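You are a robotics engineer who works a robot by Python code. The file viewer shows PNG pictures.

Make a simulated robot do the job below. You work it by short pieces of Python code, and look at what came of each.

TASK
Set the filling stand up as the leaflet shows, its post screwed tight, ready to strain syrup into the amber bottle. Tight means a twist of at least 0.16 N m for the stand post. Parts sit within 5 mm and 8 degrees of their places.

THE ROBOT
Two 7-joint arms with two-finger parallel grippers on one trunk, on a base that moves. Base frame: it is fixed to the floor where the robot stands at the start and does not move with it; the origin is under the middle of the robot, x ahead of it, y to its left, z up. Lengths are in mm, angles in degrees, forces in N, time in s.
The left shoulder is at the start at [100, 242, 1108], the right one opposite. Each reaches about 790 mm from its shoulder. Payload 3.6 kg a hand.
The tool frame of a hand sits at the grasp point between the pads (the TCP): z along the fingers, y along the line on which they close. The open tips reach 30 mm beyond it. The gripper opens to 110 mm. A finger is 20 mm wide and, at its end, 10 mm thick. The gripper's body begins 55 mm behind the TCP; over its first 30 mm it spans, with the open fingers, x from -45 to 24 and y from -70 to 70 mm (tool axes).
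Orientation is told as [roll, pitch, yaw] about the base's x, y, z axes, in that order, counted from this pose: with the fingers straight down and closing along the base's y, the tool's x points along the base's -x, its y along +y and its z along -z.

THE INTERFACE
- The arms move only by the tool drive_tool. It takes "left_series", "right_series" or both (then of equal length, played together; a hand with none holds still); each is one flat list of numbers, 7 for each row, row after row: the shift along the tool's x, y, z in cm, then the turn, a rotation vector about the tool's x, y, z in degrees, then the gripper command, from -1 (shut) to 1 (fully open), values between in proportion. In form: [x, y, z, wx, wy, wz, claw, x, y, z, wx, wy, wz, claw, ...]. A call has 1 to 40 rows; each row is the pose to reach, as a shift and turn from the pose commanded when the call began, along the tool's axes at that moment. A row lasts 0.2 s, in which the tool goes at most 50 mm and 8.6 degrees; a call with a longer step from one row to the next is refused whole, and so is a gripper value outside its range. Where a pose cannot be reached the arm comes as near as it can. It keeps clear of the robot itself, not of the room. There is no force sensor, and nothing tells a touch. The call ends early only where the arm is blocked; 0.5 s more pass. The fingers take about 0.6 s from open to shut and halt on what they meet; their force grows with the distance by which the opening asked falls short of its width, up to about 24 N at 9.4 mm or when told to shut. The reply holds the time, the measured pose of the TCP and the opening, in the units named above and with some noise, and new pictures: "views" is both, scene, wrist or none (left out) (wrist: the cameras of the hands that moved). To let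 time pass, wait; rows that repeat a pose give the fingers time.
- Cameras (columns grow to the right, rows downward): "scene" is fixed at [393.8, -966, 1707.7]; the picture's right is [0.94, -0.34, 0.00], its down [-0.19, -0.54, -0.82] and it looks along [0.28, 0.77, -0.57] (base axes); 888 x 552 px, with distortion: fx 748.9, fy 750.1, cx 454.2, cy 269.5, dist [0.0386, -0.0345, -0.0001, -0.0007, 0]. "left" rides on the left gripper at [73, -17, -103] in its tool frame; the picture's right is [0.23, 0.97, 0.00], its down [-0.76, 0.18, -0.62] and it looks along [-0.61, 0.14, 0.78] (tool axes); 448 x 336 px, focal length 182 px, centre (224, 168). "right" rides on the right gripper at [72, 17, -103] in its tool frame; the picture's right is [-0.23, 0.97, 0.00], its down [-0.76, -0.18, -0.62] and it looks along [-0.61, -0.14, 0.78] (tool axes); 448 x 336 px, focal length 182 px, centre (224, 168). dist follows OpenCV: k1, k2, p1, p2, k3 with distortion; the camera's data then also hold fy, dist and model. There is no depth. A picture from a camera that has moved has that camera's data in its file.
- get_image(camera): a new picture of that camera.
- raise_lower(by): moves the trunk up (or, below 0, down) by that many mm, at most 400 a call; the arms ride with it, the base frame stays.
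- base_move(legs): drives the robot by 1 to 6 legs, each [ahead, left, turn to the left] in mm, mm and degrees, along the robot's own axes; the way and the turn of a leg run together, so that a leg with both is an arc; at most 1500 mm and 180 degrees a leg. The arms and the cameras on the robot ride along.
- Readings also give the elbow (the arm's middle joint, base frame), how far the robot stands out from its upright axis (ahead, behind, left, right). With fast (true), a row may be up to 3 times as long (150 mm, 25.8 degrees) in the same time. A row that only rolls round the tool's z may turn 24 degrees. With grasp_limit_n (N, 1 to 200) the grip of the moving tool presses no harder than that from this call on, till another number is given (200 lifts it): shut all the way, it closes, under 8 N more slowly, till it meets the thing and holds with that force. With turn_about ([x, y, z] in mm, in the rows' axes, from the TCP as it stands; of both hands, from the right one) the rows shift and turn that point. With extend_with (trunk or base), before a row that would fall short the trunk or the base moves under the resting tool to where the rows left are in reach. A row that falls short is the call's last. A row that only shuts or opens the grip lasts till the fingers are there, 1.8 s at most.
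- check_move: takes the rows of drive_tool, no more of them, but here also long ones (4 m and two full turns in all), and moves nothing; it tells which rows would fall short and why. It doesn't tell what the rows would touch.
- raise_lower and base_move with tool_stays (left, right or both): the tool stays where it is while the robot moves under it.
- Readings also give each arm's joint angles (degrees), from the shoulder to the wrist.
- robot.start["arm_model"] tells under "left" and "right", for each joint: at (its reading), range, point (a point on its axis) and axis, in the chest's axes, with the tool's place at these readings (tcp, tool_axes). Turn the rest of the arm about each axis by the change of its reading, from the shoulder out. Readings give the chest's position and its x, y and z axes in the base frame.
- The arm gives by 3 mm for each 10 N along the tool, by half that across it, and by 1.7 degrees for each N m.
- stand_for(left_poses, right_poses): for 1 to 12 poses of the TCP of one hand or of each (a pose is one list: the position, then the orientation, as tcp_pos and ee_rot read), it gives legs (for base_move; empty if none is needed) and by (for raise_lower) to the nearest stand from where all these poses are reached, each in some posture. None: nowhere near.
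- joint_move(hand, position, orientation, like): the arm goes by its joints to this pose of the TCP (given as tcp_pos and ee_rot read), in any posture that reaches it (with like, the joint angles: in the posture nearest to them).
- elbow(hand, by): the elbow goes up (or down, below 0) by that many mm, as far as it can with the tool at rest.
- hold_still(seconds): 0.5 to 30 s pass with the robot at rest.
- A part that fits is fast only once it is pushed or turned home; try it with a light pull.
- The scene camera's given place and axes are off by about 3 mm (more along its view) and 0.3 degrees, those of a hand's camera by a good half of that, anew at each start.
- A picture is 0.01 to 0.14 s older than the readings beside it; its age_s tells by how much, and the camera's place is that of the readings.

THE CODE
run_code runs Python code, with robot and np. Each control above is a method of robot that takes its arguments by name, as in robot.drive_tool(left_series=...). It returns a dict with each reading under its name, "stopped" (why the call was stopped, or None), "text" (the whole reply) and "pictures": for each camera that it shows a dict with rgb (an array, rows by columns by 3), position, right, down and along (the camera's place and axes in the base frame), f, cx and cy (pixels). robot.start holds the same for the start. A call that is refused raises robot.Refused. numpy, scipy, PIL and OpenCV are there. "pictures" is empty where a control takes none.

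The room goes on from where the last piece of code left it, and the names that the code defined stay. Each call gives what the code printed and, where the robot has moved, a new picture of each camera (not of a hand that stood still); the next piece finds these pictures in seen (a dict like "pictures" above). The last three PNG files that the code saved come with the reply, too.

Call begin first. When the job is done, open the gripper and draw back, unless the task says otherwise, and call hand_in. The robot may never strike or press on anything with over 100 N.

Request:
begin()

```text
The code runs in /workdir/runs/start0.
clock: 0.0
left_tcp_pos: [467.6, 223.4, 1120.1]
left_ee_rot: [0.1, 0.0, 0.2]
left_width: 110.5
left_joint angles: [137.6, 46.4, -97.6, 103.0, 162.6, -127.2, 103.1]
left_elbow: [297.0, 448.3, 1237.7]
right_tcp_pos: [382.4, -151.2, 1113.3]
right_ee_rot: [0.1, 0.2, 0.0]
right_width: 110.2
right_joint angles: [137.9, 41.4, -90.2, 118.9, -96.5, 119.8, -141.2]
right_elbow: [307.4, -424.0, 1253.7]
trunk travel left (down, up): [-225.0, 538.0]
robot x, y, heading: [-1.8, 0.8, -0.0]
stands out: [522.0, 272.0, 516.0, 487.0]
chest position: [80.3, -0.1, 1112.3]
chest axes: [[0.9747, 0.0, -0.2234], [0.0, 1.0, 0.0], [0.2234, 0.0, 0.9747]]
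at 0 s; pictures: scene, right, left
```

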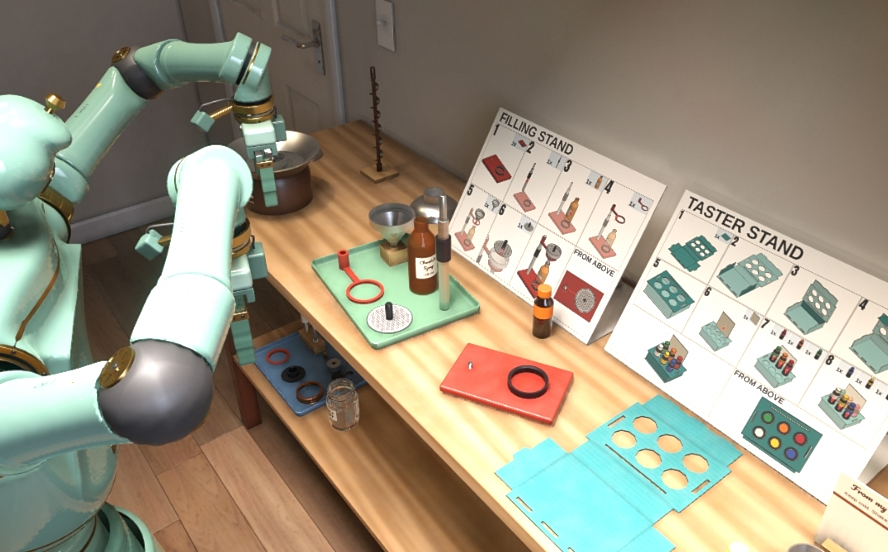

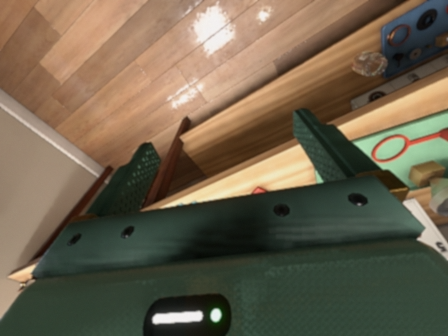

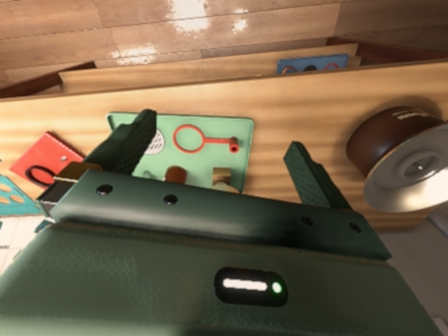

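```python
from PIL import Image
import cv2, os
print(robot.start.keys())
print(robot.start['arm_model'])
P=robot.start['pictures']
for k,v in P.items(): print(k,{a:b for a,b in v.items() if a!='rgb'})
def crop(img,box,s,name):
    x0,y0,x1,y1=box
    c=img[y0:y1,x0:x1]
    c=cv2.resize(c,None,fx=s,fy=s,interpolation=cv2.INTER_CUBIC)
    Image.fromarray(c).save(name)
S0=P['scene']['rgb']
crop(S0,(440,95,680,350),5,'a.png')
crop(S0,(300,170,600,440),4,'b.png')
crop(S0,(230,300,400,450),6,'c.png')
```

```text
dict_keys(['stopped', 'text', 'clock', 'left_tcp_pos', 'left_ee_rot', 'left_width', 'left_joint angles', 'left_elbow', 'right_tcp_pos', 'right_ee_rot', 'right_width', 'right_joint angles', 'right_elbow', 'trunk travel left (down, up)', 'robot x, y, heading', 'stands out', 'chest position', 'chest axes', 'pictures', 'arm_model'])
{'left': {'at': [137.62, 46.35, -97.63, 102.98, 162.59, -127.18, 103.13], 'range': [[-66.0, 170.0], [-23.0, 147.0], [-147.0, 147.0], [2.0, 144.0], [-164.0, 164.0], [-164.0, 164.0], [-172.0, 172.0]], 'point': [[19.3, 173.6, 0.2], [19.3, 241.7, 0.2], [62.8, 309.4, 47.9], [181.3, 447.5, 172.2], [240.9, 387.2, 218.6], [331.3, 224.8, 280.3], [343.7, 224.8, 226.7]], 'axis': [[0.0, -1.0, 0.0], [-0.7391, 0.0, 0.6736], [-0.4649, -0.7236, -0.5102], [0.6679, 0.0916, -0.7386], [-0.462, 0.8291, -0.3149], [-0.9341, 0.1961, 0.2983], [-0.2241, 0.0004, 0.9746]], 'slides': [False, False, False, False, False, False, False], 'tcp': [373.9, 224.7, 95.1], 'tool_axes': [[-0.9746, -0.0009, -0.2241], [-0.0008, 1.0, -0.0006], [0.2241, -0.0004, -0.9746]]}, 'right': {'at': [137.88, 41.44, -90.19, 118.87, -96.49, 119.78, -141.22], 'range': [[-66.0, 170.0], [-23.0, 147.0], [-147.0, 147.0], [2.0, 144.0], [-164.0, 164.0], [-164.0, 164.0], [-172.0, 172.0]], 'point': [[19.3, -173.7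, 0.2], [19.3, -241.7, 0.2], [66.3, -303.7, 52.2], [189.1, -426.4, 188.0], [221.8, -342.8, 223.8], [250.8, -151.6, 255.0], [263.1, -151.6, 201.4]], 'axis': [[0.0, -1.0, 0.0], [0.7421, 0.0, -0.6703], [0.5025, -0.6618, 0.5563], [-0.7406, 0.0025, 0.672], [0.148, 0.976, 0.1595], [-0.4174, 0.6751, -0.6083], [0.2228, 0.0002, -0.9749]], 'slides': [False, False, False, False, False, False, False], 'tcp': [293.2, -151.6, 69.8], 'tool_axes': [[-0.9749, -0.0001, -0.2228], [-0.0002, 1.0, 0.0002], [0.2228, 0.0002, -0.9749]]}}
scene {'position': array([ 393.8, -966. , 1707.7]), 'right': array([ 0.9421, -0.3353,  0.    ]), 'down': array([-0.191 , -0.5365, -0.822 ]), 'along': array([ 0.2757,  0.7744, -0.5694]), 'f': 748.9, 'cx': 454.2, 'cy': 269.5, 'fy': 750.1, 'dist': array([ 0.0386, -0.0345, -0.0001, -0.0007,  0.    ]), 'model': 'radial', 'age_s': 0.033}
right {'position': array([ 309.2, -134.6, 1218.6]), 'right': array([ 2.278e-01,  9.737e-01, -8.000e-04]), 'down': array([ 0.7624, -0.1778,  0.6223]), 'along': array([ 0.6057, -0.1424, -0.7828]), 'f': 182.2, 'cx': 224.0, 'cy': 168.0, 'age_s': 0.042}
left {'position': array([ 393. ,  208.1, 1224.9]), 'right': array([-2.271e-01,  9.738e-01,  8.000e-04]), 'down': array([0.762 , 0.1772, 0.6228]), 'along': array([ 0.6064,  0.142 , -0.7824]), 'f': 182.2, 'cx': 224.0, 'cy': 168.0, 'age_s': 0.026}
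at 0 s; pictures: a.png, b.png, c.png
```

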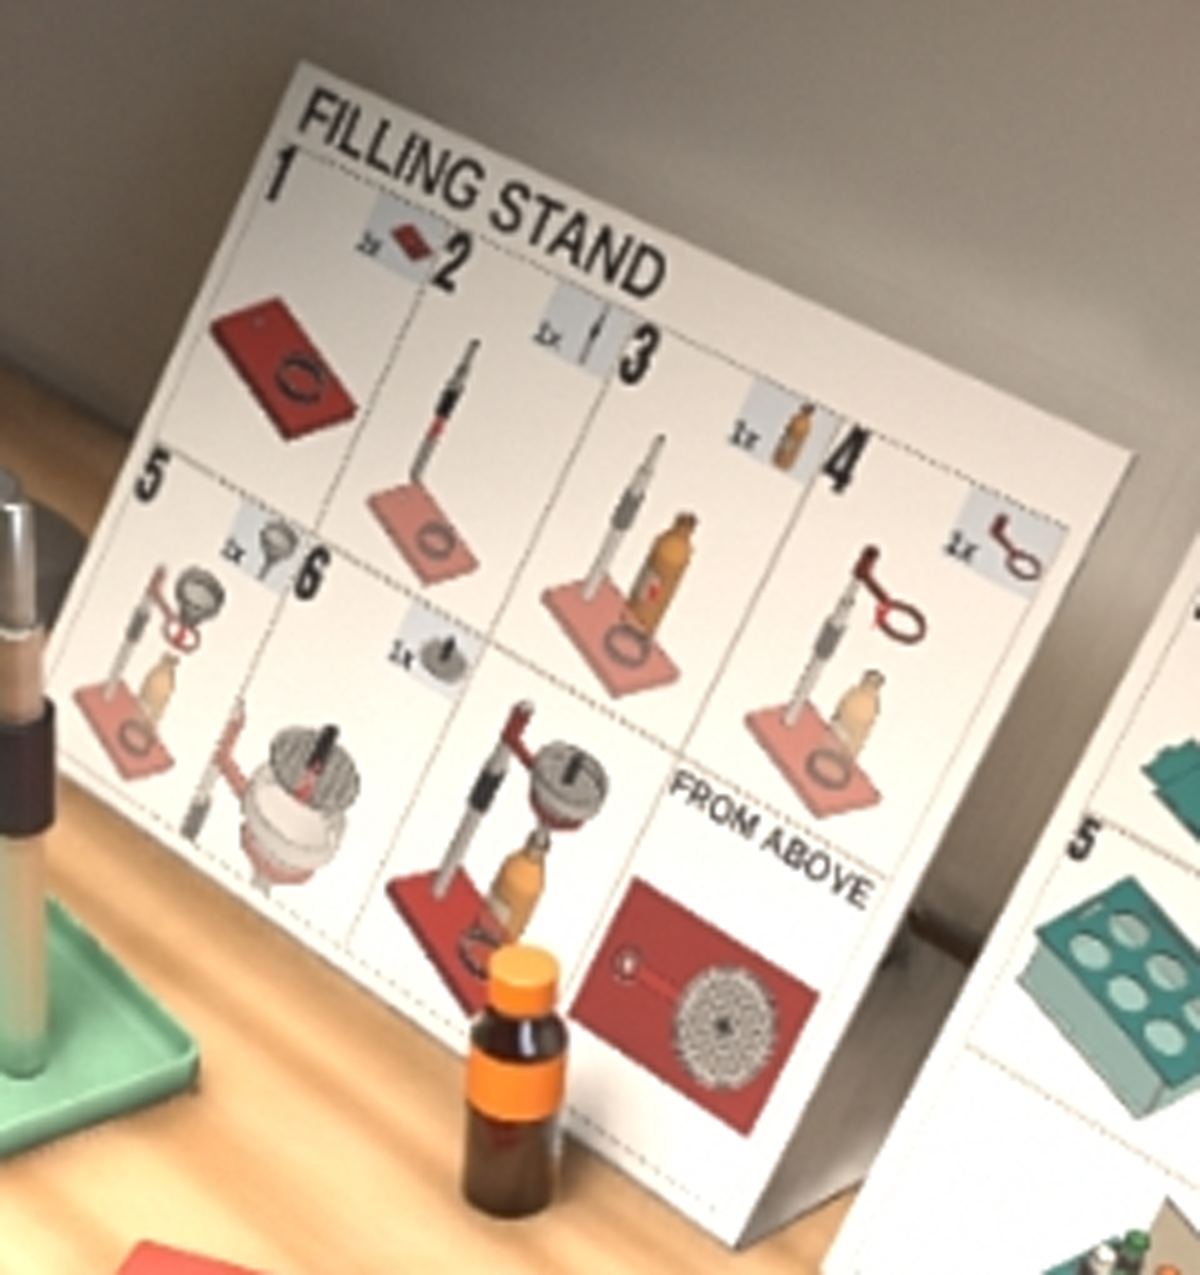

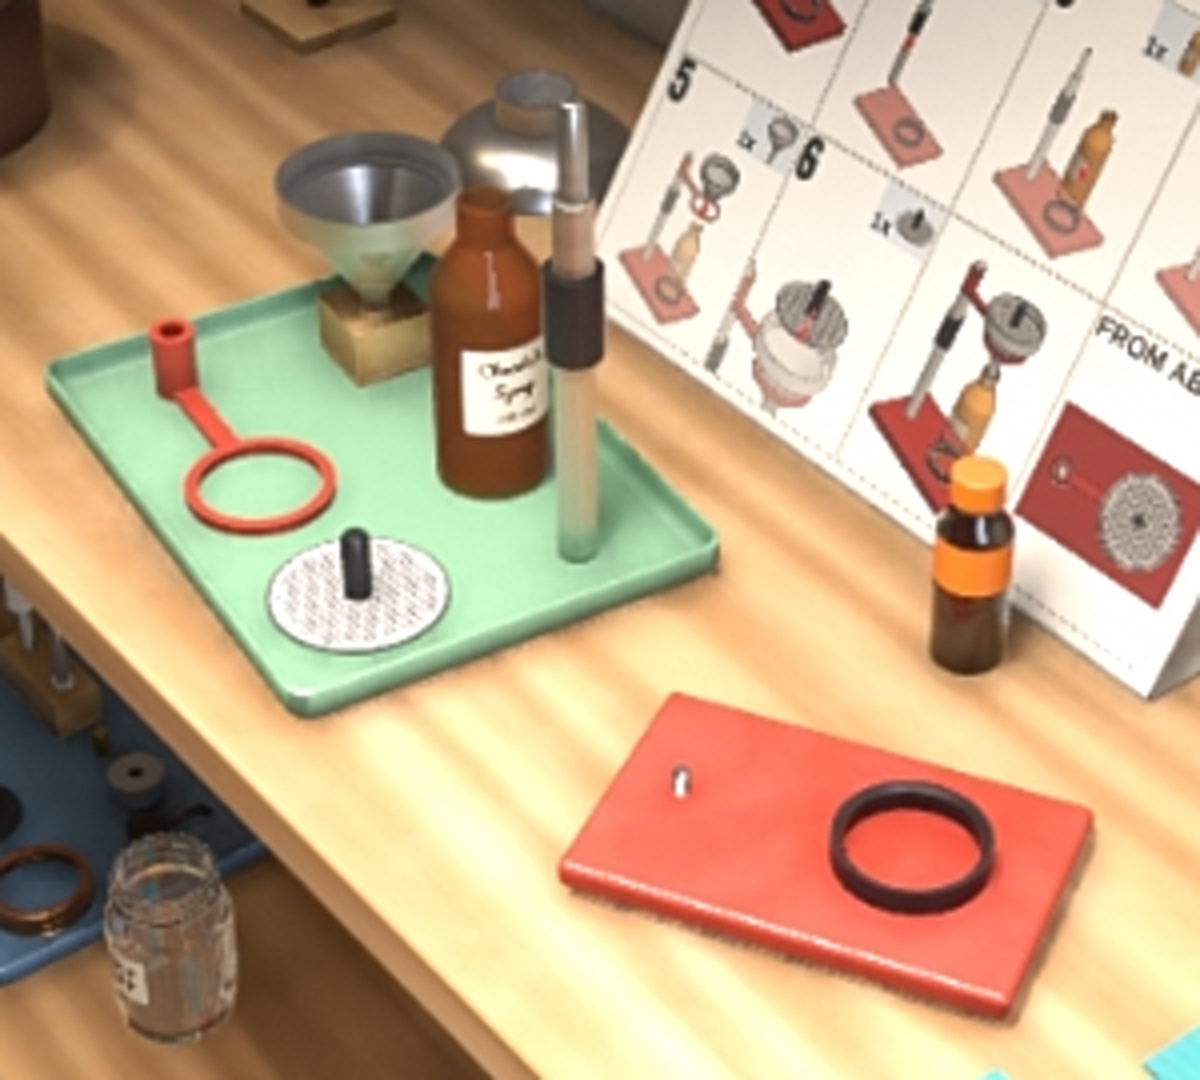

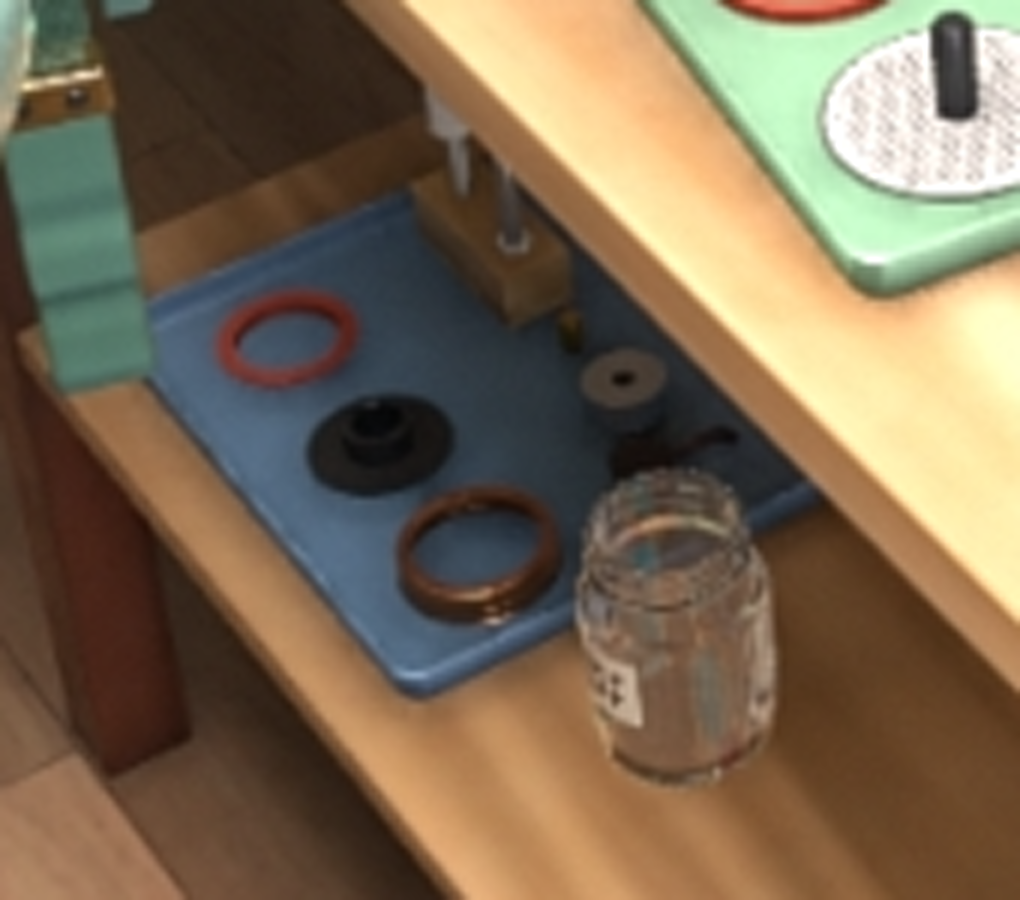

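```python
from scipy.spatial.transform import Rotation as Rot
np.set_printoptions(precision=2,suppress=True,linewidth=160)
def ray(c,u,v):
    if 'dist' in c and c['dist'] is not None:
        K=np.array([[c['f'],0,c['cx']],[0,c.get('fy',c['f']),c['cy']],[0,0,1]])
        x,y=cv2.undistortPoints(np.array([[[u,v]]],float),K,np.array(c['dist'],float))[0,0]
    else:
        x=(u-c['cx'])/c['f']; y=(v-c['cy'])/c['f']
    d=np.array(c['right'])*x+np.array(c['down'])*y+np.array(c['along'])
    return np.array(c['position'],float), d/np.linalg.norm(d)
def proj(c,p):
    p=np.atleast_2d(np.array(p,float))-np.array(c['position'])
    M=np.array([c['right'],c['down'],c['along']],float)
    q=p@np.linalg.inv(M)
    x=q[:,0]/q[:,2]; y=q[:,1]/q[:,2]
    if 'dist' in c and c['dist'] is not None:
        k1,k2,p1,p2,k3=c['dist']; r2=x*x+y*y
        rad=1+k1*r2+k2*r2*r2+k3*r2**3
        x,y=x*rad+2*p1*x*y+p2*(r2+2*x*x), y*rad+p1*(r2+2*y*y)+2*p2*x*y
    return np.stack([c['f']*x+c['cx'],c.get('fy',c['f'])*y+c['cy']],1)
def onz(c,u,v,z):
    o,d=ray(c,u,v); return o+d*(z-o[2])/d[2]
def tri(obs):
    A=np.zeros((3,3));b=np.zeros(3);rs=[]
    for c,u,v in obs:
        o,d=ray(c,u,v); M=np.eye(3)-np.outer(d,d);A+=M;b+=M@o;rs.append((o,M))
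    p=np.linalg.solve(A,b)
    return p,[round(float(np.linalg.norm(M@(p-o))),1) for o,M in rs]
crop(P['left']['rgb'],(0,70,300,230),4,'a.png')
crop(P['right']['rgb'],(300,90,448,230),6,'b.png')
sc=P['scene']
print(tri([(sc,365,291),(P['left'],188.5,138),(P['right'],390,148)]))
print(tri([(sc,343,252),(P['left'],235,148)]))
print(tri([(sc,470,366),(P['left'],64,158)]))
```

```text
(array([614.7 , 179.21, 860.22]), [5.8, 5.5, 6.0])
(array([600.52, 281.76, 884.71]), [3.5, 3.5])
(array([ 726.16, -104.32,  872.53]), [2.9, 2.9])
at 0 s; pictures: a.png, b.png
```

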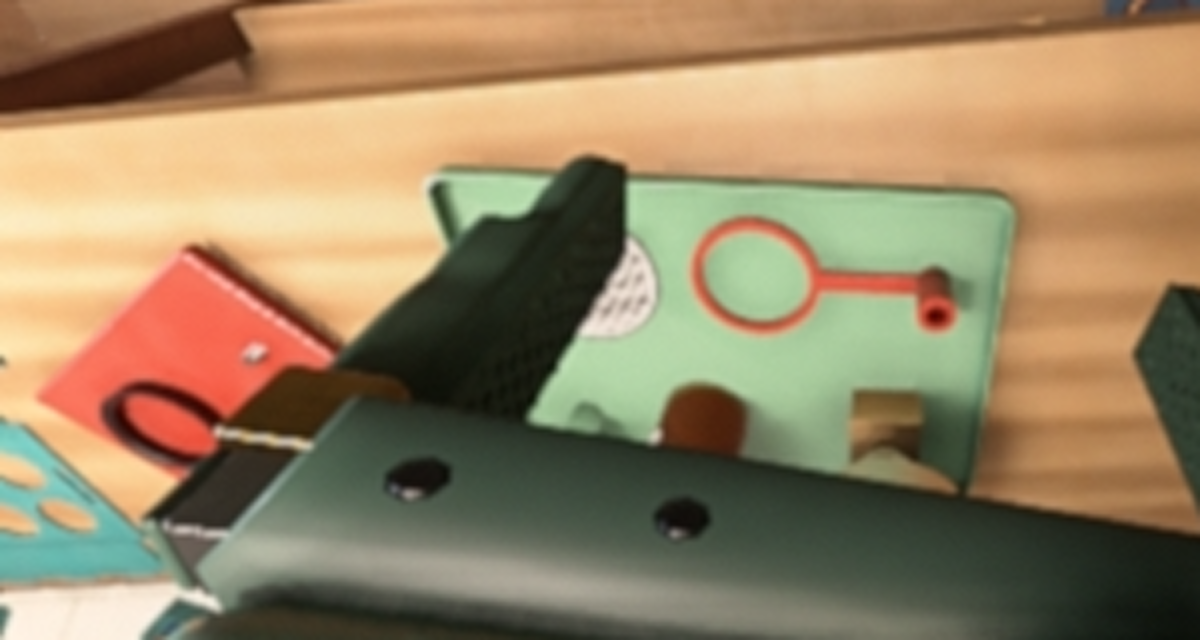

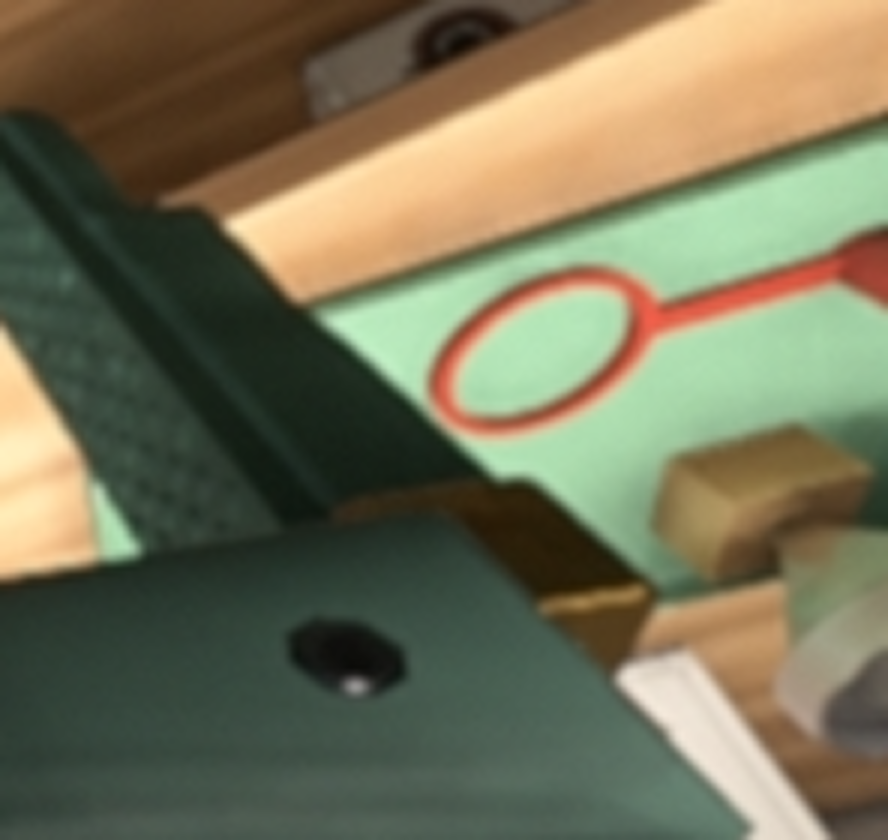

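```python
for n,(u,v,z) in dict(post_foot=(444.5,307,853),bottle_foot=(423.5,285,853),strainer=(389.5,318.5,855),ring=(365,291,857),sleeve=(343.7,267,855),block=(394,255,853),
  stud=(470.3,367.5,862),cup=(528,381.5,868),b1=(469,343,862),b2=(573.5,372,862),b3=(552,419,862),b4=(440,386,862),small=(542,333,850),
  leaf_r=(587.5,344.5,850),leaf_l=(449,247,850),edge1=(400,407,850),edge2=(430,438,850),edge3=(300,310,850),tray1=(312,262,862),tray2=(376,345,862),tray3=(479,306,862),pot=(283,200,850),
  funnel2=(433,213,850)).items():
    print(n,onz(sc,u,v,z))
def height(c,u,v,xy):
    o,d=ray(c,u,v); t=np.dot(np.array(xy)-o[:2],d[:2])/np.dot(d[:2],d[:2]); return o+t*d
pf=onz(sc,444.5,307,853)
for v,u in [(196,442.8),(221,443.3),(237,443.5),(259,443.8)]: print(height(sc,u,v,pf[:2]))
bf=onz(sc,423.5,285,853); print(height(sc,421,220,bf[:2]))
```

```text
post_foot [749.34  86.71 853.  ]
bottle_foot [733.62 166.62 853.  ]
strainer [642.73  85.49 855.  ]
ring [620.64 180.24 857.  ]
sleeve [600.68 276.34 855.  ]
block [708.33 287.38 853.  ]
stud [732.48 -94.79 862.  ]
cup [ 806.33 -163.5   868.  ]
b1 [752.43 -35.33 862.  ]
b2 [ 889.54 -162.16  862.  ]
b3 [ 809.81 -246.05  862.  ]
b4 [ 670.74 -119.64  862.  ]
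small [890.39 -40.15 850.  ]
leaf_r [952.18 -95.5  850.  ]
leaf_l [826.61 282.29 850.  ]
edge1 [ 599.55 -131.46  850.  ]
edge2 [ 624.27 -209.35  850.  ]
edge3 [494.19 172.17 850.  ]
tray1 [543.04 304.83 862.  ]
tray2 [599.01  13.75 862.  ]
tray3 [806.81  57.05 862.  ]
pot [530.38 599.13 850.  ]
funnel2 [839.   427.07 850.  ]
[ 748.28   87.07 1088.95]
[ 748.68   86.93 1039.87]
[ 748.76   86.91 1007.29]
[748.91  86.86 960.93]
[732.53 166.95 999.93]
at 0 s; pictures: none, as the robot has not moved
```

```python
R0=np.diag([-1.,1,-1])
def RM(rpy): return Rot.from_euler('xyz',rpy,degrees=True).as_matrix()@R0
def RPY(R): return Rot.from_matrix(R@R0.T).as_euler('xyz',degrees=True)
def Rz(a): return Rot.from_euler('z',a,degrees=True).as_matrix()
ST={'last':robot.start}
GR={'left':1.0,'right':1.0}
CMD={}
def upd(r):
    if 'left_tcp_pos' in r: ST['last']=r
    return r
def meas(h):
    r=ST['last']; return np.array(r[h+'_tcp_pos'],float),RM(r[h+'_ee_rot'])
def sync(h): CMD[h]=meas(h)
sync('left');sync('right')
def g_of(w): return float(np.clip(w/55.0-1,-1,1))
def rows_for(h,ways,step=30,astep=7.5,g=None,start=None):
    p0,Ra=CMD[h] if start is None else start
    g=GR[h] if g is None else g
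    rows=[];pp,Rp=p0,Ra
    for (p,R) in ways:
        p=np.array(p,float)
        rv=Rot.from_matrix(Rp.T@R).as_rotvec()
        n=max(1,int(np.ceil(max(np.linalg.norm(p-pp)/step,np.degrees(np.linalg.norm(rv))/astep)-1e-9)))
        for i in range(1,n+1):
            pi=pp+(p-pp)*i/n; Ri=Rp@Rot.from_rotvec(rv*i/n).as_matrix()
            rows.append((pi,Ri))
        pp,Rp=p,R
    return rows
def flat(h,rows,g,start=None):
    p0,Ra=CMD[h] if start is None else start
    out=[]
    for pi,Ri in rows:
        out+=list(Ra.T@(pi-p0)/10)+list(np.degrees(Rot.from_matrix(Ra.T@Ri).as_rotvec()))+[g]
    return [float(x) for x in out]
def status(h,r=None):
    r=r or ST['last']
    print(h,'pos',r[h+'_tcp_pos'],'rot',r[h+'_ee_rot'],'w',r[h+'_width'],'J',r[h+'_joint angles'],'elb',r[h+'_elbow'],'stop',r['stopped'],'t',r['clock'])
def go(h,ways,step=30,astep=7.5,g=None,views='none',quiet=False,**kw):
    if g is not None: GR[h]=g
    rows=rows_for(h,ways,step,astep)
    while rows:
        # keep total turn within a call below 170 deg
        n=0
        for pi,Ri in rows[:40]:
            if np.degrees(Rot.from_matrix(CMD[h][1].T@Ri).magnitude())>170: break
            n+=1
        ch,rows=rows[:n],rows[n:]
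        r=upd(robot.drive_tool(**{h+'_series':flat(h,ch,GR[h])},views=views if not rows else 'none',**kw))
        CMD[h]=ch[-1]
        if r['stopped']:
            print('STOPPED',r['text']); sync(h); break
    if not quiet: status(h); print('   err',meas(h)[0]-CMD[h][0],np.degrees(Rot.from_matrix(meas(h)[1]@CMD[h][1].T).as_rotvec()))
    return r
def check(h,ways,step=150,astep=25):
    rows=rows_for(h,ways,step,astep)
    r=robot.check_move(**{h+'_series':flat(h,rows,GR[h])}); print(r['text']); return r
def grip(h,w,n=1,**kw):
    GR[h]=g_of(w)
    r=upd(robot.drive_tool(**{h+'_series':[0,0,0,0,0,0,GR[h]]*n},**kw)); print('width',r[h+'_width'],r['stopped']); return r
def img(cam):
    r=robot.get_image(camera=cam); return r['pictures'][cam]
from scipy.optimize import least_squares
BR=onz(sc,587.5,344.5,850);BL=onz(sc,449,247,850)
e=(BL-BR)/np.linalg.norm(BL-BR); nrm=np.array([e[1],-e[0],0])
f=lambda x:(proj(sc,BR+x[0]*nrm+np.array([0,0,x[1]]))[0]-[666.5,185])
s=least_squares(f,[80,250]);print(s.x,e,nrm)
TR=BR+s.x[0]*nrm+[0,0,s.x[1]]
f=lambda x:(proj(sc,TR+x[0]*e)[0]-[500,107.5])
s2=least_squares(f,[400]);print(s2.x,s2.fun,TR)
r=robot.get_image(camera='scene'); print(r.keys(), r['text'])
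```

```text
[147.63 266.36] [-0.32  0.95  0.  ] [0.95 0.32 0.  ]
[418.44] [ 0.33 -0.69] [1092.27  -48.94 1116.36]
dict_keys(['stopped', 'text', 'taken', 'pictures']) taken
at 0 s; pictures: none, as the robot has not moved
```

```python
r=upd(robot.raise_lower(by=100)); print(r['text'])
r=upd(robot.base_move(legs=[[120,0,0]])); print(r['text'])
sync('left');sync('right')
```

```text
clock: 1.9
left_tcp_pos: [468.3, 224.5, 1219.2]
left_ee_rot: [-0.1, -0.1, 0.1]
left_width: 110.5
left_joint angles: [138.3, 41.2, -110.6, 94.9, 159.8, -117.2, 89.0]
left_elbow: [263.1, 429.3, 1369.2]
right_tcp_pos: [383.1, -151.3, 1213.2]
right_ee_rot: [-0.2, 0.0, 0.0]
right_width: 110.2
right_joint angles: [130.9, 39.5, -92.6, 112.4, -100.0, 120.4, -146.8]
right_elbow: [280.5, -417.7, 1350.2]
trunk travel left (down, up): [-325.0, 438.0]
robot x, y, heading: [-1.7, 0.8, -0.0]
stands out: [522.0, 272.0, 502.0, 479.0]
chest position: [46.9, -0.4, 1211.1]
chest axes: [[0.9919, 0.0, -0.1274], [0.0, 1.0, -0.0001], [0.1274, 0.0001, 0.9919]]
clock: 4.1
left_tcp_pos: [590.1, 225.3, 1220.7]
left_ee_rot: [-0.1, -0.1, 0.1]
left_width: 110.5
left_joint angles: [138.4, 41.0, -110.6, 94.8, 160.0, -117.3, 89.1]
left_elbow: [383.2, 426.6, 1369.3]
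right_tcp_pos: [504.5, -151.5, 1213.1]
right_ee_rot: [-0.2, -0.2, 0.2]
right_width: 110.2
right_joint angles: [131.0, 39.5, -92.5, 112.4, -100.0, 120.5, -146.8]
right_elbow: [408.4, -419.2, 1352.2]
trunk travel left (down, up): [-325.0, 438.0]
robot x, y, heading: [122.8, -0.2, -0.0]
stands out: [520.0, 270.0, 501.0, 479.0]
chest position: [167.9, -0.5, 1210.7]
chest axes: [[0.992, 0.0014, -0.1259], [-0.0015, 1.0, 0.0], [0.1259, 0.0002, 0.992]]
at 4 s; pictures: scene, right, left
```

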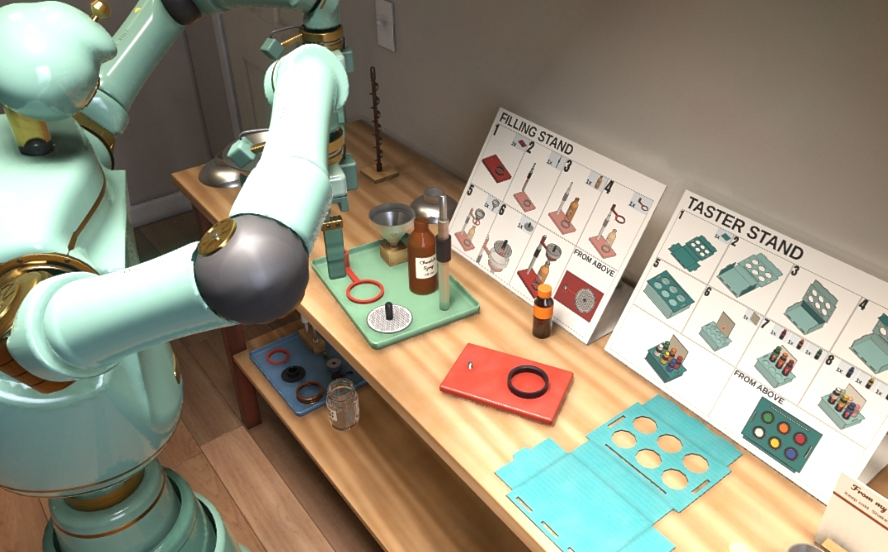

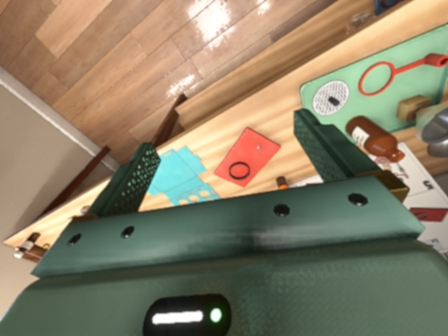

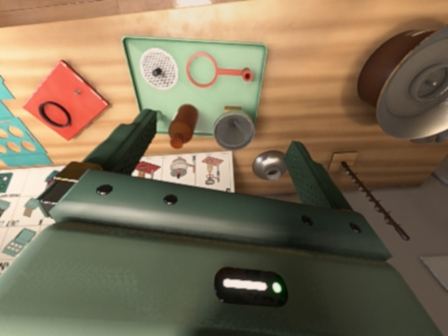

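```python
CAMOFF={'left':np.array([73,-17,-103.]),'right':np.array([72,17,-103.])}
R=RM([0,-28,12]); p=np.array([820,70,1190.])-R@CAMOFF['left']; print(p)
check('left',[(p+[-100,0,80],R),(p,R)])
```

```text
[ 926.81  110.08 1133.33]
left hand would fall short: row 3 (row 3: the arm is stretched; short by 117.0 mm and 0.0 degrees; no clear posture reaches the last pose from here; it does with the base 200.0 mm ahead and 0.0 to the left; with extend_with the robot looks for a place from which the rows are in reach)
at 4 s; pictures: scene
```

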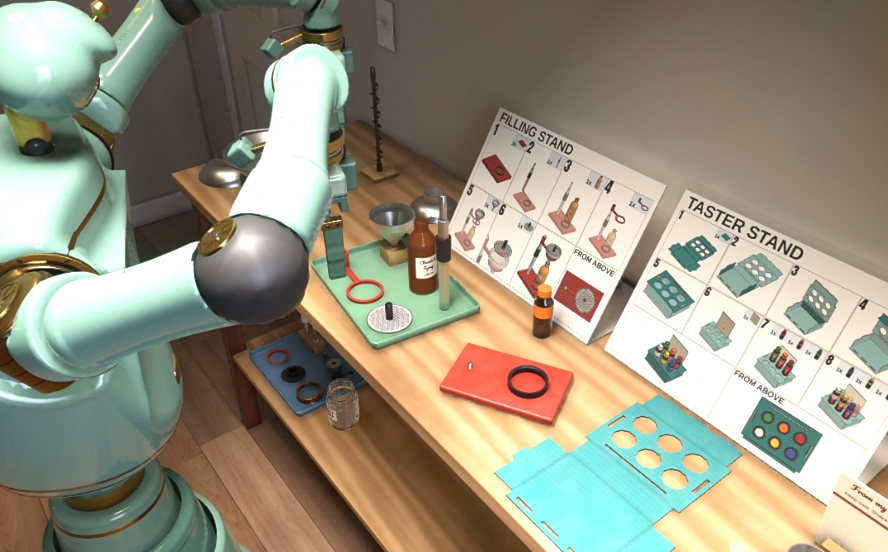

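```python
p,R=CMD['right']
r=go('right',[(p+[-20,-60,-20],RM([0,35,0]))],views='both')
c=r['pictures']['right']
crop(c['rgb'],(0,0,448,230),3,'a.png')
```

```text
right pos [488.5, -206.5, 1196.0] rot [0.2, 32.1, -0.5] w 110.2 J [129.0, 42.5, -105.5, 100.8, -92.4, 140.2, -172.6] elb [405.2, -431.8, 1334.9] stop None t 5.6
   err [4.  5.  2.9] [ 0.15 -2.9  -0.61]
at 6 s; pictures: scene, right, a.png
```

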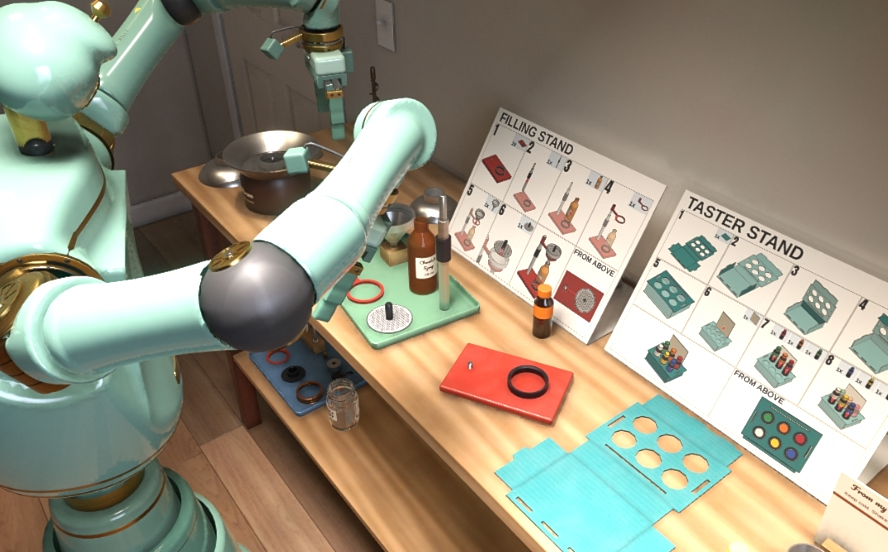

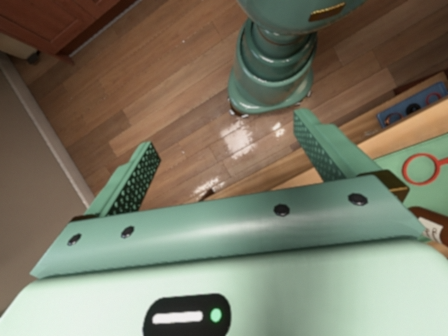

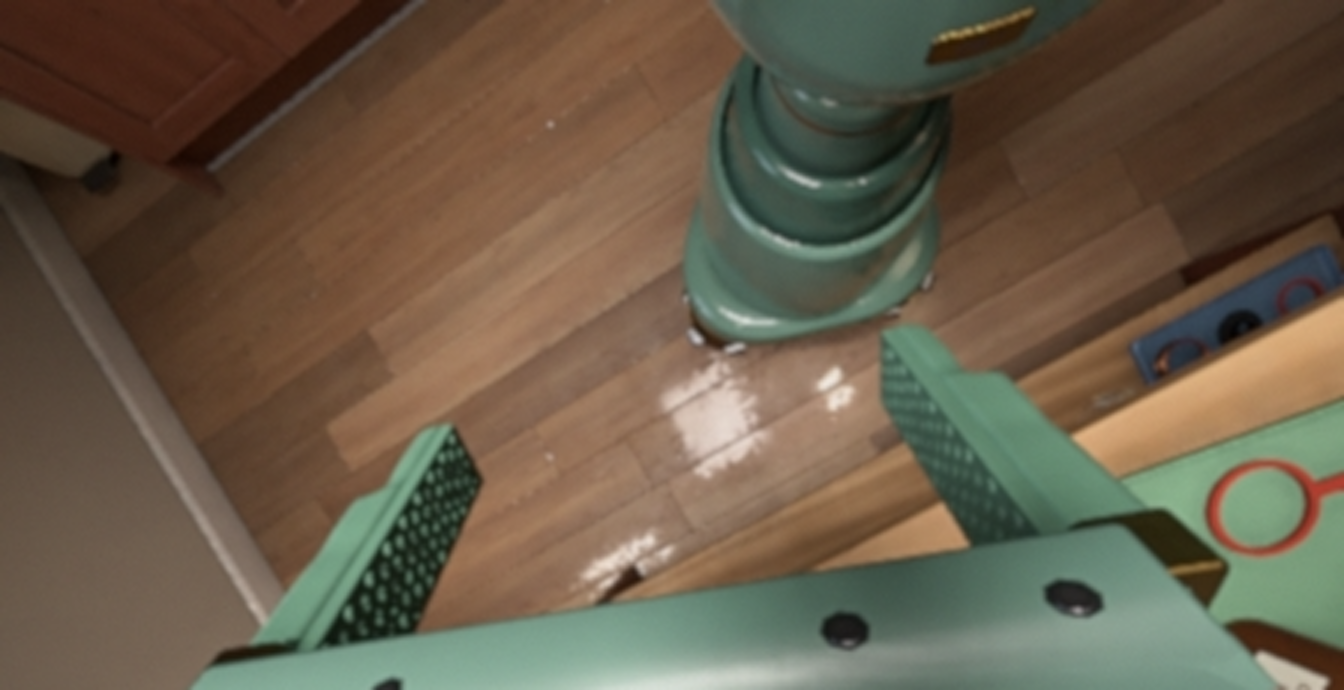

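```python
print(r['text'])
for u,v,z in [(700,340,40),(735,350,40),(895,315,40),(930,283,40),(800,335,120),(686,280,120)]:
    print(onz(c,u/3,v/3,z))
print('leg',onz(c,1183/3,272/3,0), onz(c,632/3,570/3,0))
AM=robot.start['arm_model']
def chest(r=None):
    r=r or ST['last']; return np.array(r['chest position'],float),np.array(r['chest axes'],float).T
def fk(h,q,ch=None,pts=False):
    m=AM[h];R=np.eye(3);t=np.zeros(3);Ps=[]
    for i in range(7):
        a=np.array(m['axis'][i]);a/=np.linalg.norm(a);p=np.array(m['point'][i])
        Ps.append(R@p+t)
        Ri=Rot.from_rotvec(a*np.radians(q[i]-m['at'][i])).as_matrix()
        t=t+R@(p-Ri@p);R=R@Ri
    cp,cR=ch or chest()
    P=cp+cR@(R@np.array(m['tcp'])+t);RR=cR@R@np.array(m['tool_axes']).T
    if pts: return P,RR,[cp+cR@x for x in Ps]
    return P,RR
for h in ['left','right']:
    Pp,RR,Ps=fk(h,ST['last'][h+'_joint angles'],pts=True); print(Pp,RPY(RR),meas(h)[0],np.array(Ps))
sync('right')
```

```text
clock: 5.6
left_tcp_pos: [590.0, 225.4, 1220.7]
left_ee_rot: [-0.1, -0.1, 0.1]
left_width: 110.5
left_joint angles: [138.4, 41.1, -110.6, 94.8, 160.0, -117.3, 89.1]
left_elbow: [383.2, 426.6, 1369.3]
right_tcp_pos: [488.5, -206.5, 1196.0]
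right_ee_rot: [0.2, 32.1, -0.5]
right_width: 110.2
right_joint angles: [129.0, 42.5, -105.5, 100.8, -92.4, 140.2, -172.6]
right_elbow: [405.2, -431.8, 1334.9]
right hand out of reach, approached as far as the arm can: row 5 (row 5: joint 7 at its end (1 is at the shoulder); short by 6.0 mm and 3.0 degrees)
right joints allow a turn about the tool's z of: [350.0, 0.0]
trunk travel left (down, up): [-325.0, 438.0]
robot x, y, heading: [122.6, -0.3, -0.0]
stands out: [525.0, 270.0, 501.0, 503.0]
chest position: [167.9, -0.5, 1210.6]
chest axes: [[0.992, 0.0015, -0.1261], [-0.0015, 1.0, 0.0], [0.1261, 0.0002, 0.992]]
[ 251.73 -230.93   40.  ]
[ 291.12 -157.8    40.  ]
[295.08 194.48  40.  ]
[245.82 275.48  40.  ]
[302.93 -22.19 120.  ]
[ 138.47 -232.86  120.  ]
leg [336.24 789.45  -0.  ] [ 756.88 -510.46    0.  ]
[ 588.28  224.71 1220.44] [-0.23 -0.15  0.19] [ 590.   225.4 1220.7] [[ 186.81  173.13 1208.36]
 [ 186.71  241.23 1208.36]
 [ 239.67  302.82 1254.76]
 [ 383.6   426.06 1367.27]
 [ 461.29  373.75 1391.12]
 [ 587.76  225.48 1410.47]
 [ 587.97  225.3  1355.45]]
[ 486.82 -208.1  1195.23] [ 0.28 31.99 -0.4 ] [ 488.5 -206.5 1196. ] [[ 187.33 -174.17 1208.36]
 [ 187.43 -242.17 1208.36]
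 [ 246.13 -305.37 1244.65]
 [ 403.5  -431.98 1332.87]
 [ 477.12 -371.34 1348.42]
 [ 587.42 -209.65 1356.39]
 [ 558.32 -209.22 1309.73]]
at 6 s; pictures: none, as the robot has not moved
```

```python
def go(h,ways,step=30,astep=7.5,g=None,views='none',quiet=False,**kw):
    if g is not None: GR[h]=g
    rows=rows_for(h,ways,step,astep)
    while rows:
        n=0
        for pi,Ri in rows[:40]:
            if np.degrees(Rot.from_matrix(CMD[h][1].T@Ri).magnitude())>170: break
            n+=1
        ch,rows=rows[:n],rows[n:]
        r=upd(robot.drive_tool(**{h+'_series':flat(h,ch,GR[h])},views=views if not rows else 'none',**kw))
        CMD[h]=ch[-1]
        odd=[l for l in r['text'].split('\n') if ('short' in l or 'reach' in l or 'block' in l or 'back' in l)]
        r['odd']=bool(r['stopped'] or odd)
        if r['odd']:
            print('STOPPED',r['stopped'],odd); sync(h); break
    if not quiet: status(h); print('   err',meas(h)[0]-CMD[h][0],np.degrees(Rot.from_matrix(meas(h)[1]@CMD[h][1].T).as_rotvec()), [l for l in r['text'].split('\n') if 'allow' in l])
    return r
go('right',[([470,-230,1190],RM([0,0,0]))])
go('left',[([520,225,1230],RM([0,0,0]))])
r=upd(robot.base_move(legs=[[0,-170,0],[150,0,0]])); print(r['text'])
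sync('left');sync('right')
```

```text
right pos [471.3, -229.2, 1190.1] rot [-0.1, -0.3, 0.0] w 110.2 J [133.0, 56.6, -95.2, 125.3, -102.2, 122.3, -152.1] elb [352.1, -487.3, 1320.7] stop None t 7.0
   err [1.3 0.8 0.1] [-0.1 -0.3 -0. ] ["right joints allow a turn about the tool's z of: [340.0, -20.0]"]
left pos [523.0, 223.5, 1230.7] rot [-0.1, -0.4, 0.1] w 110.5 J [149.1, 46.5, -115.1, 109.6, 163.9, -113.8, 93.9] elb [343.1, 452.2, 1384.8] stop None t 8.6
   err [ 3.  -1.5  0.7] [-0.1 -0.4  0.1] ["left joints allow a turn about the tool's z of: [0.0, 0.0]"]
clock: 12.3
left_tcp_pos: [673.7, 56.0, 1231.4]
left_ee_rot: [-0.1, -0.4, 0.2]
left_width: 110.5
left_joint angles: [149.0, 46.4, -115.0, 109.5, 163.9, -113.8, 93.8]
left_elbow: [494.6, 280.2, 1384.2]
right_tcp_pos: [622.6, -397.4, 1189.3]
right_ee_rot: [-0.1, -0.3, 0.1]
right_width: 110.2
right_joint angles: [133.0, 56.6, -95.2, 125.2, -102.1, 122.4, -152.2]
right_elbow: [500.7, -658.0, 1321.6]
trunk travel left (down, up): [-325.0, 438.0]
robot x, y, heading: [275.0, -163.1, 0.2]
stands out: [452.0, 320.0, 523.0, 550.0]
chest position: [319.7, -170.5, 1212.1]
chest axes: [[0.9921, 0.0041, -0.1257], [-0.0041, 1.0, 0.0], [0.1257, 0.0005, 0.9921]]
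at 12 s; pictures: scene, right, left
```

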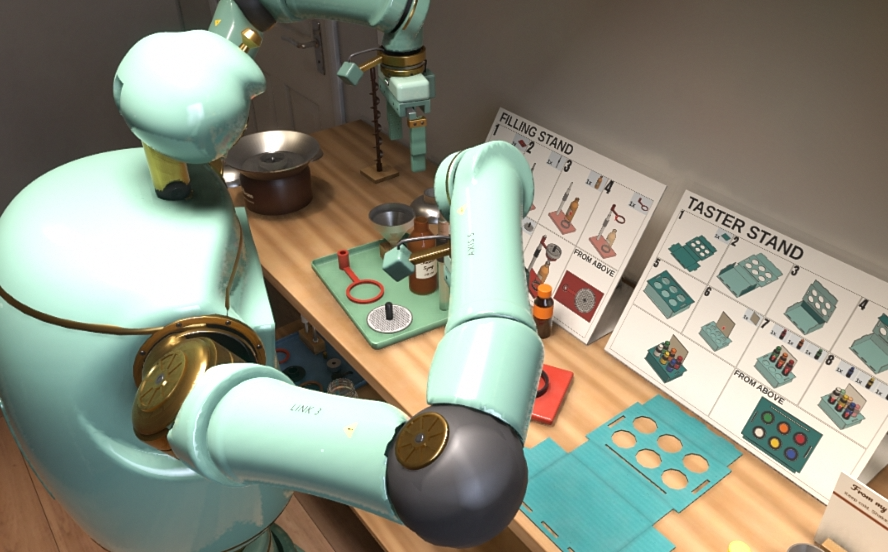

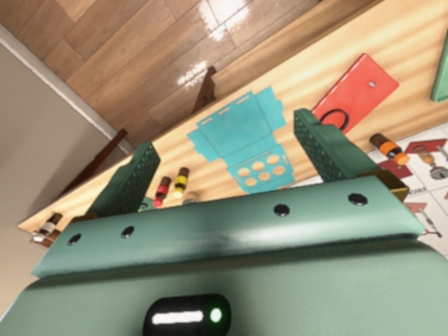

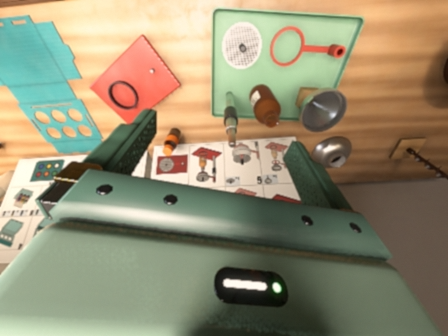

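```python
STORE={'l1':seen['left'],'r1':seen['right']}
def ik(h,p,R,q0,ch=None,wq=0.02):
    lo,hi=np.array(AM[h]['range']).T; q0=np.clip(q0,lo+1,hi-1)
    def f(q):
        P_,R_=fk(h,q,ch); return np.r_[P_-p,3*np.degrees(Rot.from_matrix(R_@R.T).as_rotvec()),wq*(q-q0)]
    s=least_squares(f,q0,bounds=(lo,hi),max_nfev=60)
    return s.x,np.linalg.norm(s.fun[:6])
def postures(h,p,R,n=40,ch=None,seed=0):
    rng=np.random.default_rng(seed);lo,hi=np.array(AM[h]['range']).T;out=[]
    for i in range(n):
        q,e_=ik(h,np.array(p,float),R,rng.uniform(lo,hi),ch)
        if e_<1.5: out.append((q,fk(h,q,ch,True)[2][3],np.min(np.minimum(q-lo,hi-q))))
    out.sort(key=lambda x:x[1][2])
    for q,el,m in out: print(np.round(q),np.round(el),round(m))
    return out
import time;t=time.time()
o=postures('left',[749,87,1130],RM([0,0,0]),30);print(time.time()-t)
```

```text
[  87.   45.  -56.  101.  162. -164.  128.] [ 575.  275. 1185.] 0
[  88.   45.  -56.  101. -164.  162.  161.] [ 574.  276. 1187.] 0
[  88.   45.  -56.  101. -164.  162.  161.] [ 574.  276. 1187.] 0
[  91.   46.  -61.  101. -155.  154.  168.] [ 571.  280. 1198.] 4
[ 108.   50.  -84.  101.  145. -128.   99.] [ 556.  292. 1253.] 19
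[ 115.   50.  -94.  101. -118.  120. -169.] [ 549.  292. 1277.] 3
[ 117.   50.  -97.  101.  144. -118.   91.] [ 548.  292. 1283.] 20
[ -50.  132.   66.  101.  144. -105.   82.] [ 537.  284. 1324.] 15
[ 141.   43. -130.  101.  -89.   93. -164.] [ 527.  267. 1365.] 8
[ -36.  139.   45.  101.  -85.   90. -164.] [ 524.  260. 1378.] 8
[-29. 147.  32. 101. 154. -79.  58.] [ 515.  229. 1415.] 0
[ -29.  147.   32.  101.  -70.   79. -167.] [ 515.  229. 1415.] 0
2.8327486515045166
at 12 s; pictures: none, as the robot has not moved
```

```python
r=upd(robot.elbow(hand='left',by=-70)); status('left'); print(r['text'])
def Rzx(z,x):
    z=np.array(z,float);z/=np.linalg.norm(z);x=np.array(x,float);x=x-z*(x@z);x/=np.linalg.norm(x);return np.stack([x,np.cross(z,x),z],1)
for nm,p,R in [('cam up',[690,-400,980],Rzx([0.45,0.6,-0.6],[0,0,1])),('cam down',[690,-400,980],Rzx([0.45,0.6,-0.6],[0,0,-1])),
   ('press up',[820,-200,890],Rzx([0.35,0.6,-0.7],[0,0,1])),('press down',[820,-200,890],Rzx([0.35,0.6,-0.7],[0,0,-1]))]:
    print(nm,RPY(R)); o=postures('right',p,R,25)
```

```text
left pos [673.9, 56.0, 1231.2] rot [0.0, -0.3, 0.3] w 110.5 J [149.0, 46.4, -115.0, 109.5, 163.9, -113.8, 93.9] elb [494.6, 280.2, 1384.2] stop None t 12.8
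clock: 12.8
left_tcp_pos: [673.9, 56.0, 1231.2]
left_ee_rot: [0.0, -0.3, 0.3]
left_width: 110.5
left_joint angles: [149.0, 46.4, -115.0, 109.5, 163.9, -113.8, 93.9]
left_elbow: [494.6, 280.2, 1384.2]
left hand out of reach, approached as far as the arm can: row 1
right_tcp_pos: [622.7, -397.5, 1189.2]
right_ee_rot: [-0.1, -0.3, 0.1]
right_width: 110.2
right_joint angles: [133.0, 56.6, -95.2, 125.2, -102.1, 122.4, -152.2]
right_elbow: [500.7, -658.0, 1321.6]
trunk travel left (down, up): [-325.0, 438.0]
robot x, y, heading: [274.8, -163.1, 0.2]
stands out: [453.0, 320.0, 523.0, 550.0]
chest position: [319.9, -170.6, 1212.1]
chest axes: [[0.992, 0.0041, -0.126], [-0.0041, 1.0, 0.0], [0.126, 0.0005, 0.992]]
cam up [   0.     51.34 -126.87]
[  11.   10.   19.  131.  104. -129. -172.] [ 390. -473.  906.] 0
[  18.   -7.   28.  131.  151.  164. -126.] [ 425. -388.  909.] 0
[  10.   13.   17.  131. -164.  124.  -80.] [ 384. -490.  910.] 0
[   4.   47.    1.  131. -131.   78.  -44.] [ 359. -639.  995.] 13
[   5.   57.   -5.  131. -124.   66.  -36.] [ 363. -671. 1035.] 13
[   9.   67.  -14.  131. -119.   53.  -28.] [ 373. -696. 1080.] 13
[  13.   72.  -22.  131. -116.   47.  -24.] [ 380. -705. 1106.] 13
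[  53.   82.  -68.  131. -112.   31.  -14.] [ 401. -717. 1168.] 13
[ 110.   80. -128.  131.   76.  -21. -172.] [ 420. -715. 1209.] 0
[ 126.   77. -147.  131. -114.   15.    3.] [ 430. -712. 1231.] 0
[ 122.  -18.  143.  131.  -28. -111.   50.] [ 623. -330. 1317.] 4
[-37. 147.  -7. 131.  93.  40. 162.] [ 544. -584. 1375.] 0
cam down [ -0.   -51.34  53.13]
[  18.   -7.   28.  131.  120. -164.   23.] [ 425. -388.  909.] 0
[ 18.  -7.  28. 131. 151. 164.  54.] [ 425. -388.  909.] 0
[   9.   15.   16.  131.  102. -121.    6.] [ 380. -502.  912.] 13
[   8.   20.   14.  131. -155.  114.  109.] [ 374. -524.  919.] 9
[  4.  46.   1. 131.  94. -80.   1.] [ 359. -636.  991.] 13
[  4.  52.  -3. 131.  92. -71.   0.] [ 361. -658. 1017.] 13
[   5.   55.   -4.  131. -125.   68.  143.] [ 362. -667. 1029.] 13
[  44.   81.  -57.  131. -112.   33.  165.] [ 398. -716. 1159.] 7
[  97.   81. -115.  131. -111.   23.  172.] [ 414. -716. 1198.] 0
[118. -23. 138. 131.  79. 119. -23.] [ 623. -307. 1295.] 0
[-38. 118.   9. 131. -45.  -7. 131.] [ 469. -684. 1296.] 13
[ 126.  -13.  147.  131.  -34. -103. -137.] [ 621. -355. 1336.] 0
[ 126.  -13.  147.  131.  -34. -103. -137.] [ 621. -355. 1337.] 0
[126. -13. 147. 131.  82. 103. -21.] [ 621. -355. 1337.] 0
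press up [   0.     44.78 -120.26]
[ 29. -23.   7.  91. 160. 108. -94.] [ 473. -293.  952.] 0
[ 29. -23.   7.  91. 160. 108. -94.] [ 473. -293.  952.] 0
[  29.  -23.    7.   91.   49. -108.  154.] [ 473. -293.  952.] 0
[  37.   13.  -33.   91. -157.   80.  -48.] [ 515. -466.  956.] 7
[  42.   18.  -42.   91. -150.   74.  -40.] [ 529. -492.  973.] 14
[  46.   23.  -50.   91. -144.   67.  -33.] [ 542. -511.  992.] 20
[  57.   29.  -67.   91.   75.  -55. -172.] [ 567. -538. 1034.] 0
[  57.   29.  -67.   91.   75.  -55. -172.] [ 567. -538. 1034.] 0
[  82.   31. -103.   91. -120.   30.    3.] [ 612. -546. 1130.] 44
[ 102.   21. -134.   91. -142.    7.   59.] [ 640. -502. 1216.] 13
[ 106.   17. -140.   91.  164.    5.  119.] [ 644. -485. 1233.] 0
[ 109.   13. -147.   91.  123.    9.  163.] [ 647. -464. 1250.] 0
press down [ -0.   -44.78  59.74]
[ 30.  -6. -11.  91.  60. -98. -13.] [ 484. -375.  934.] 17
[ 31.   1. -19.  91.  64. -92.  -9.] [ 493. -409.  937.] 24
[  29.  -12.   -5.   91.   57. -102.  -17.] [ 478. -344.  937.] 11
[  29.  -12.   -4.   91.   57. -102.  -17.] [ 478. -343.  937.] 11
[  34.    7.  -26.   91. -164.   87.  124.] [ 503. -438.  943.] 0
[  29.  -20.    4.   91.   51. -107.  -23.] [ 474. -306.  947.] 3
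[ 29. -23.   7.  91. 160. 108.  86.] [ 473. -293.  952.] 0
[ 61.  30. -73.  91.  75. -51.   9.] [ 575. -543. 1049.] 53
[  86.   30. -109.   91. -119.   25. -172.] [ 618. -542. 1146.] 0
[  86.   30. -109.   91. -118.   25. -172.] [ 618. -542. 1146.] 0
[  93.   27. -119.   91. -118.   18. -162.] [ 628. -531. 1173.] 10
[  99.   23. -129.   91.   60.  -10.   42.] [ 637. -513. 1202.] 18
[ 102.   21. -133.   91. -139.    7. -124.] [ 640. -503. 1215.] 14
[ 104.   19. -137.   91. -164.    5.  -96.] [ 642. -494. 1224.] 0
[ 104.   19. -138.   91.   13.   -5.   92.] [ 643. -492. 1226.] 9
at 13 s; pictures: scene
```

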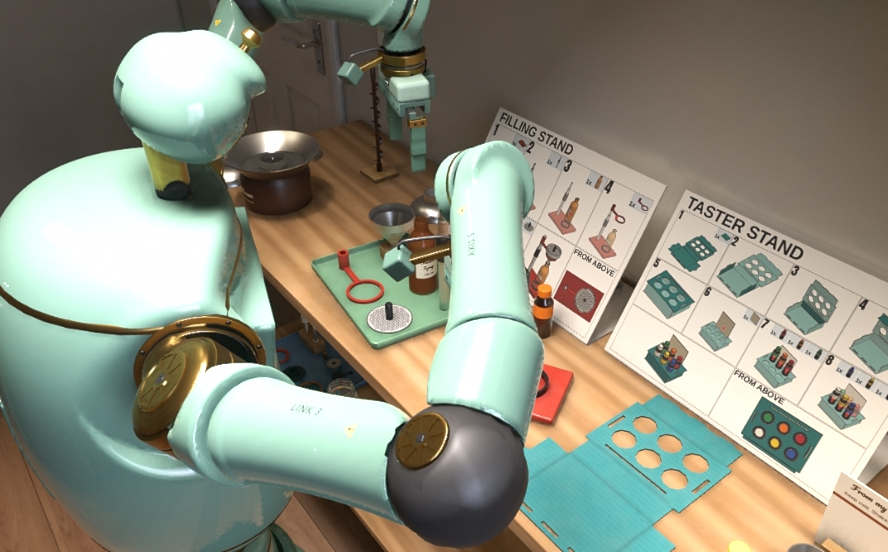

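```python
sync('right');sync('left')
p,R=CMD['right']
go('right',[(p,RM([0,0,-110]))],astep=15)
Rpark=Rzx([0.3,0.75,-0.55],[0,0,1])
check('right',[([720,-380,1080],Rpark)])
```

```text
right pos [622.8, -397.0, 1189.4] rot [-0.2, 0.0, -110.1] w 110.2 J [125.4, 56.5, -86.4, 124.9, -107.3, 128.6, -43.6] elb [518.9, -654.5, 1304.9] stop None t 14.9
   err [0.1 0.5 0.2] [ 0.07  0.19 -0.1 ] ["right joints allow a turn about the tool's z of: [230.0, -130.0]"]
every row is in reach
at 15 s; pictures: scene, right
```

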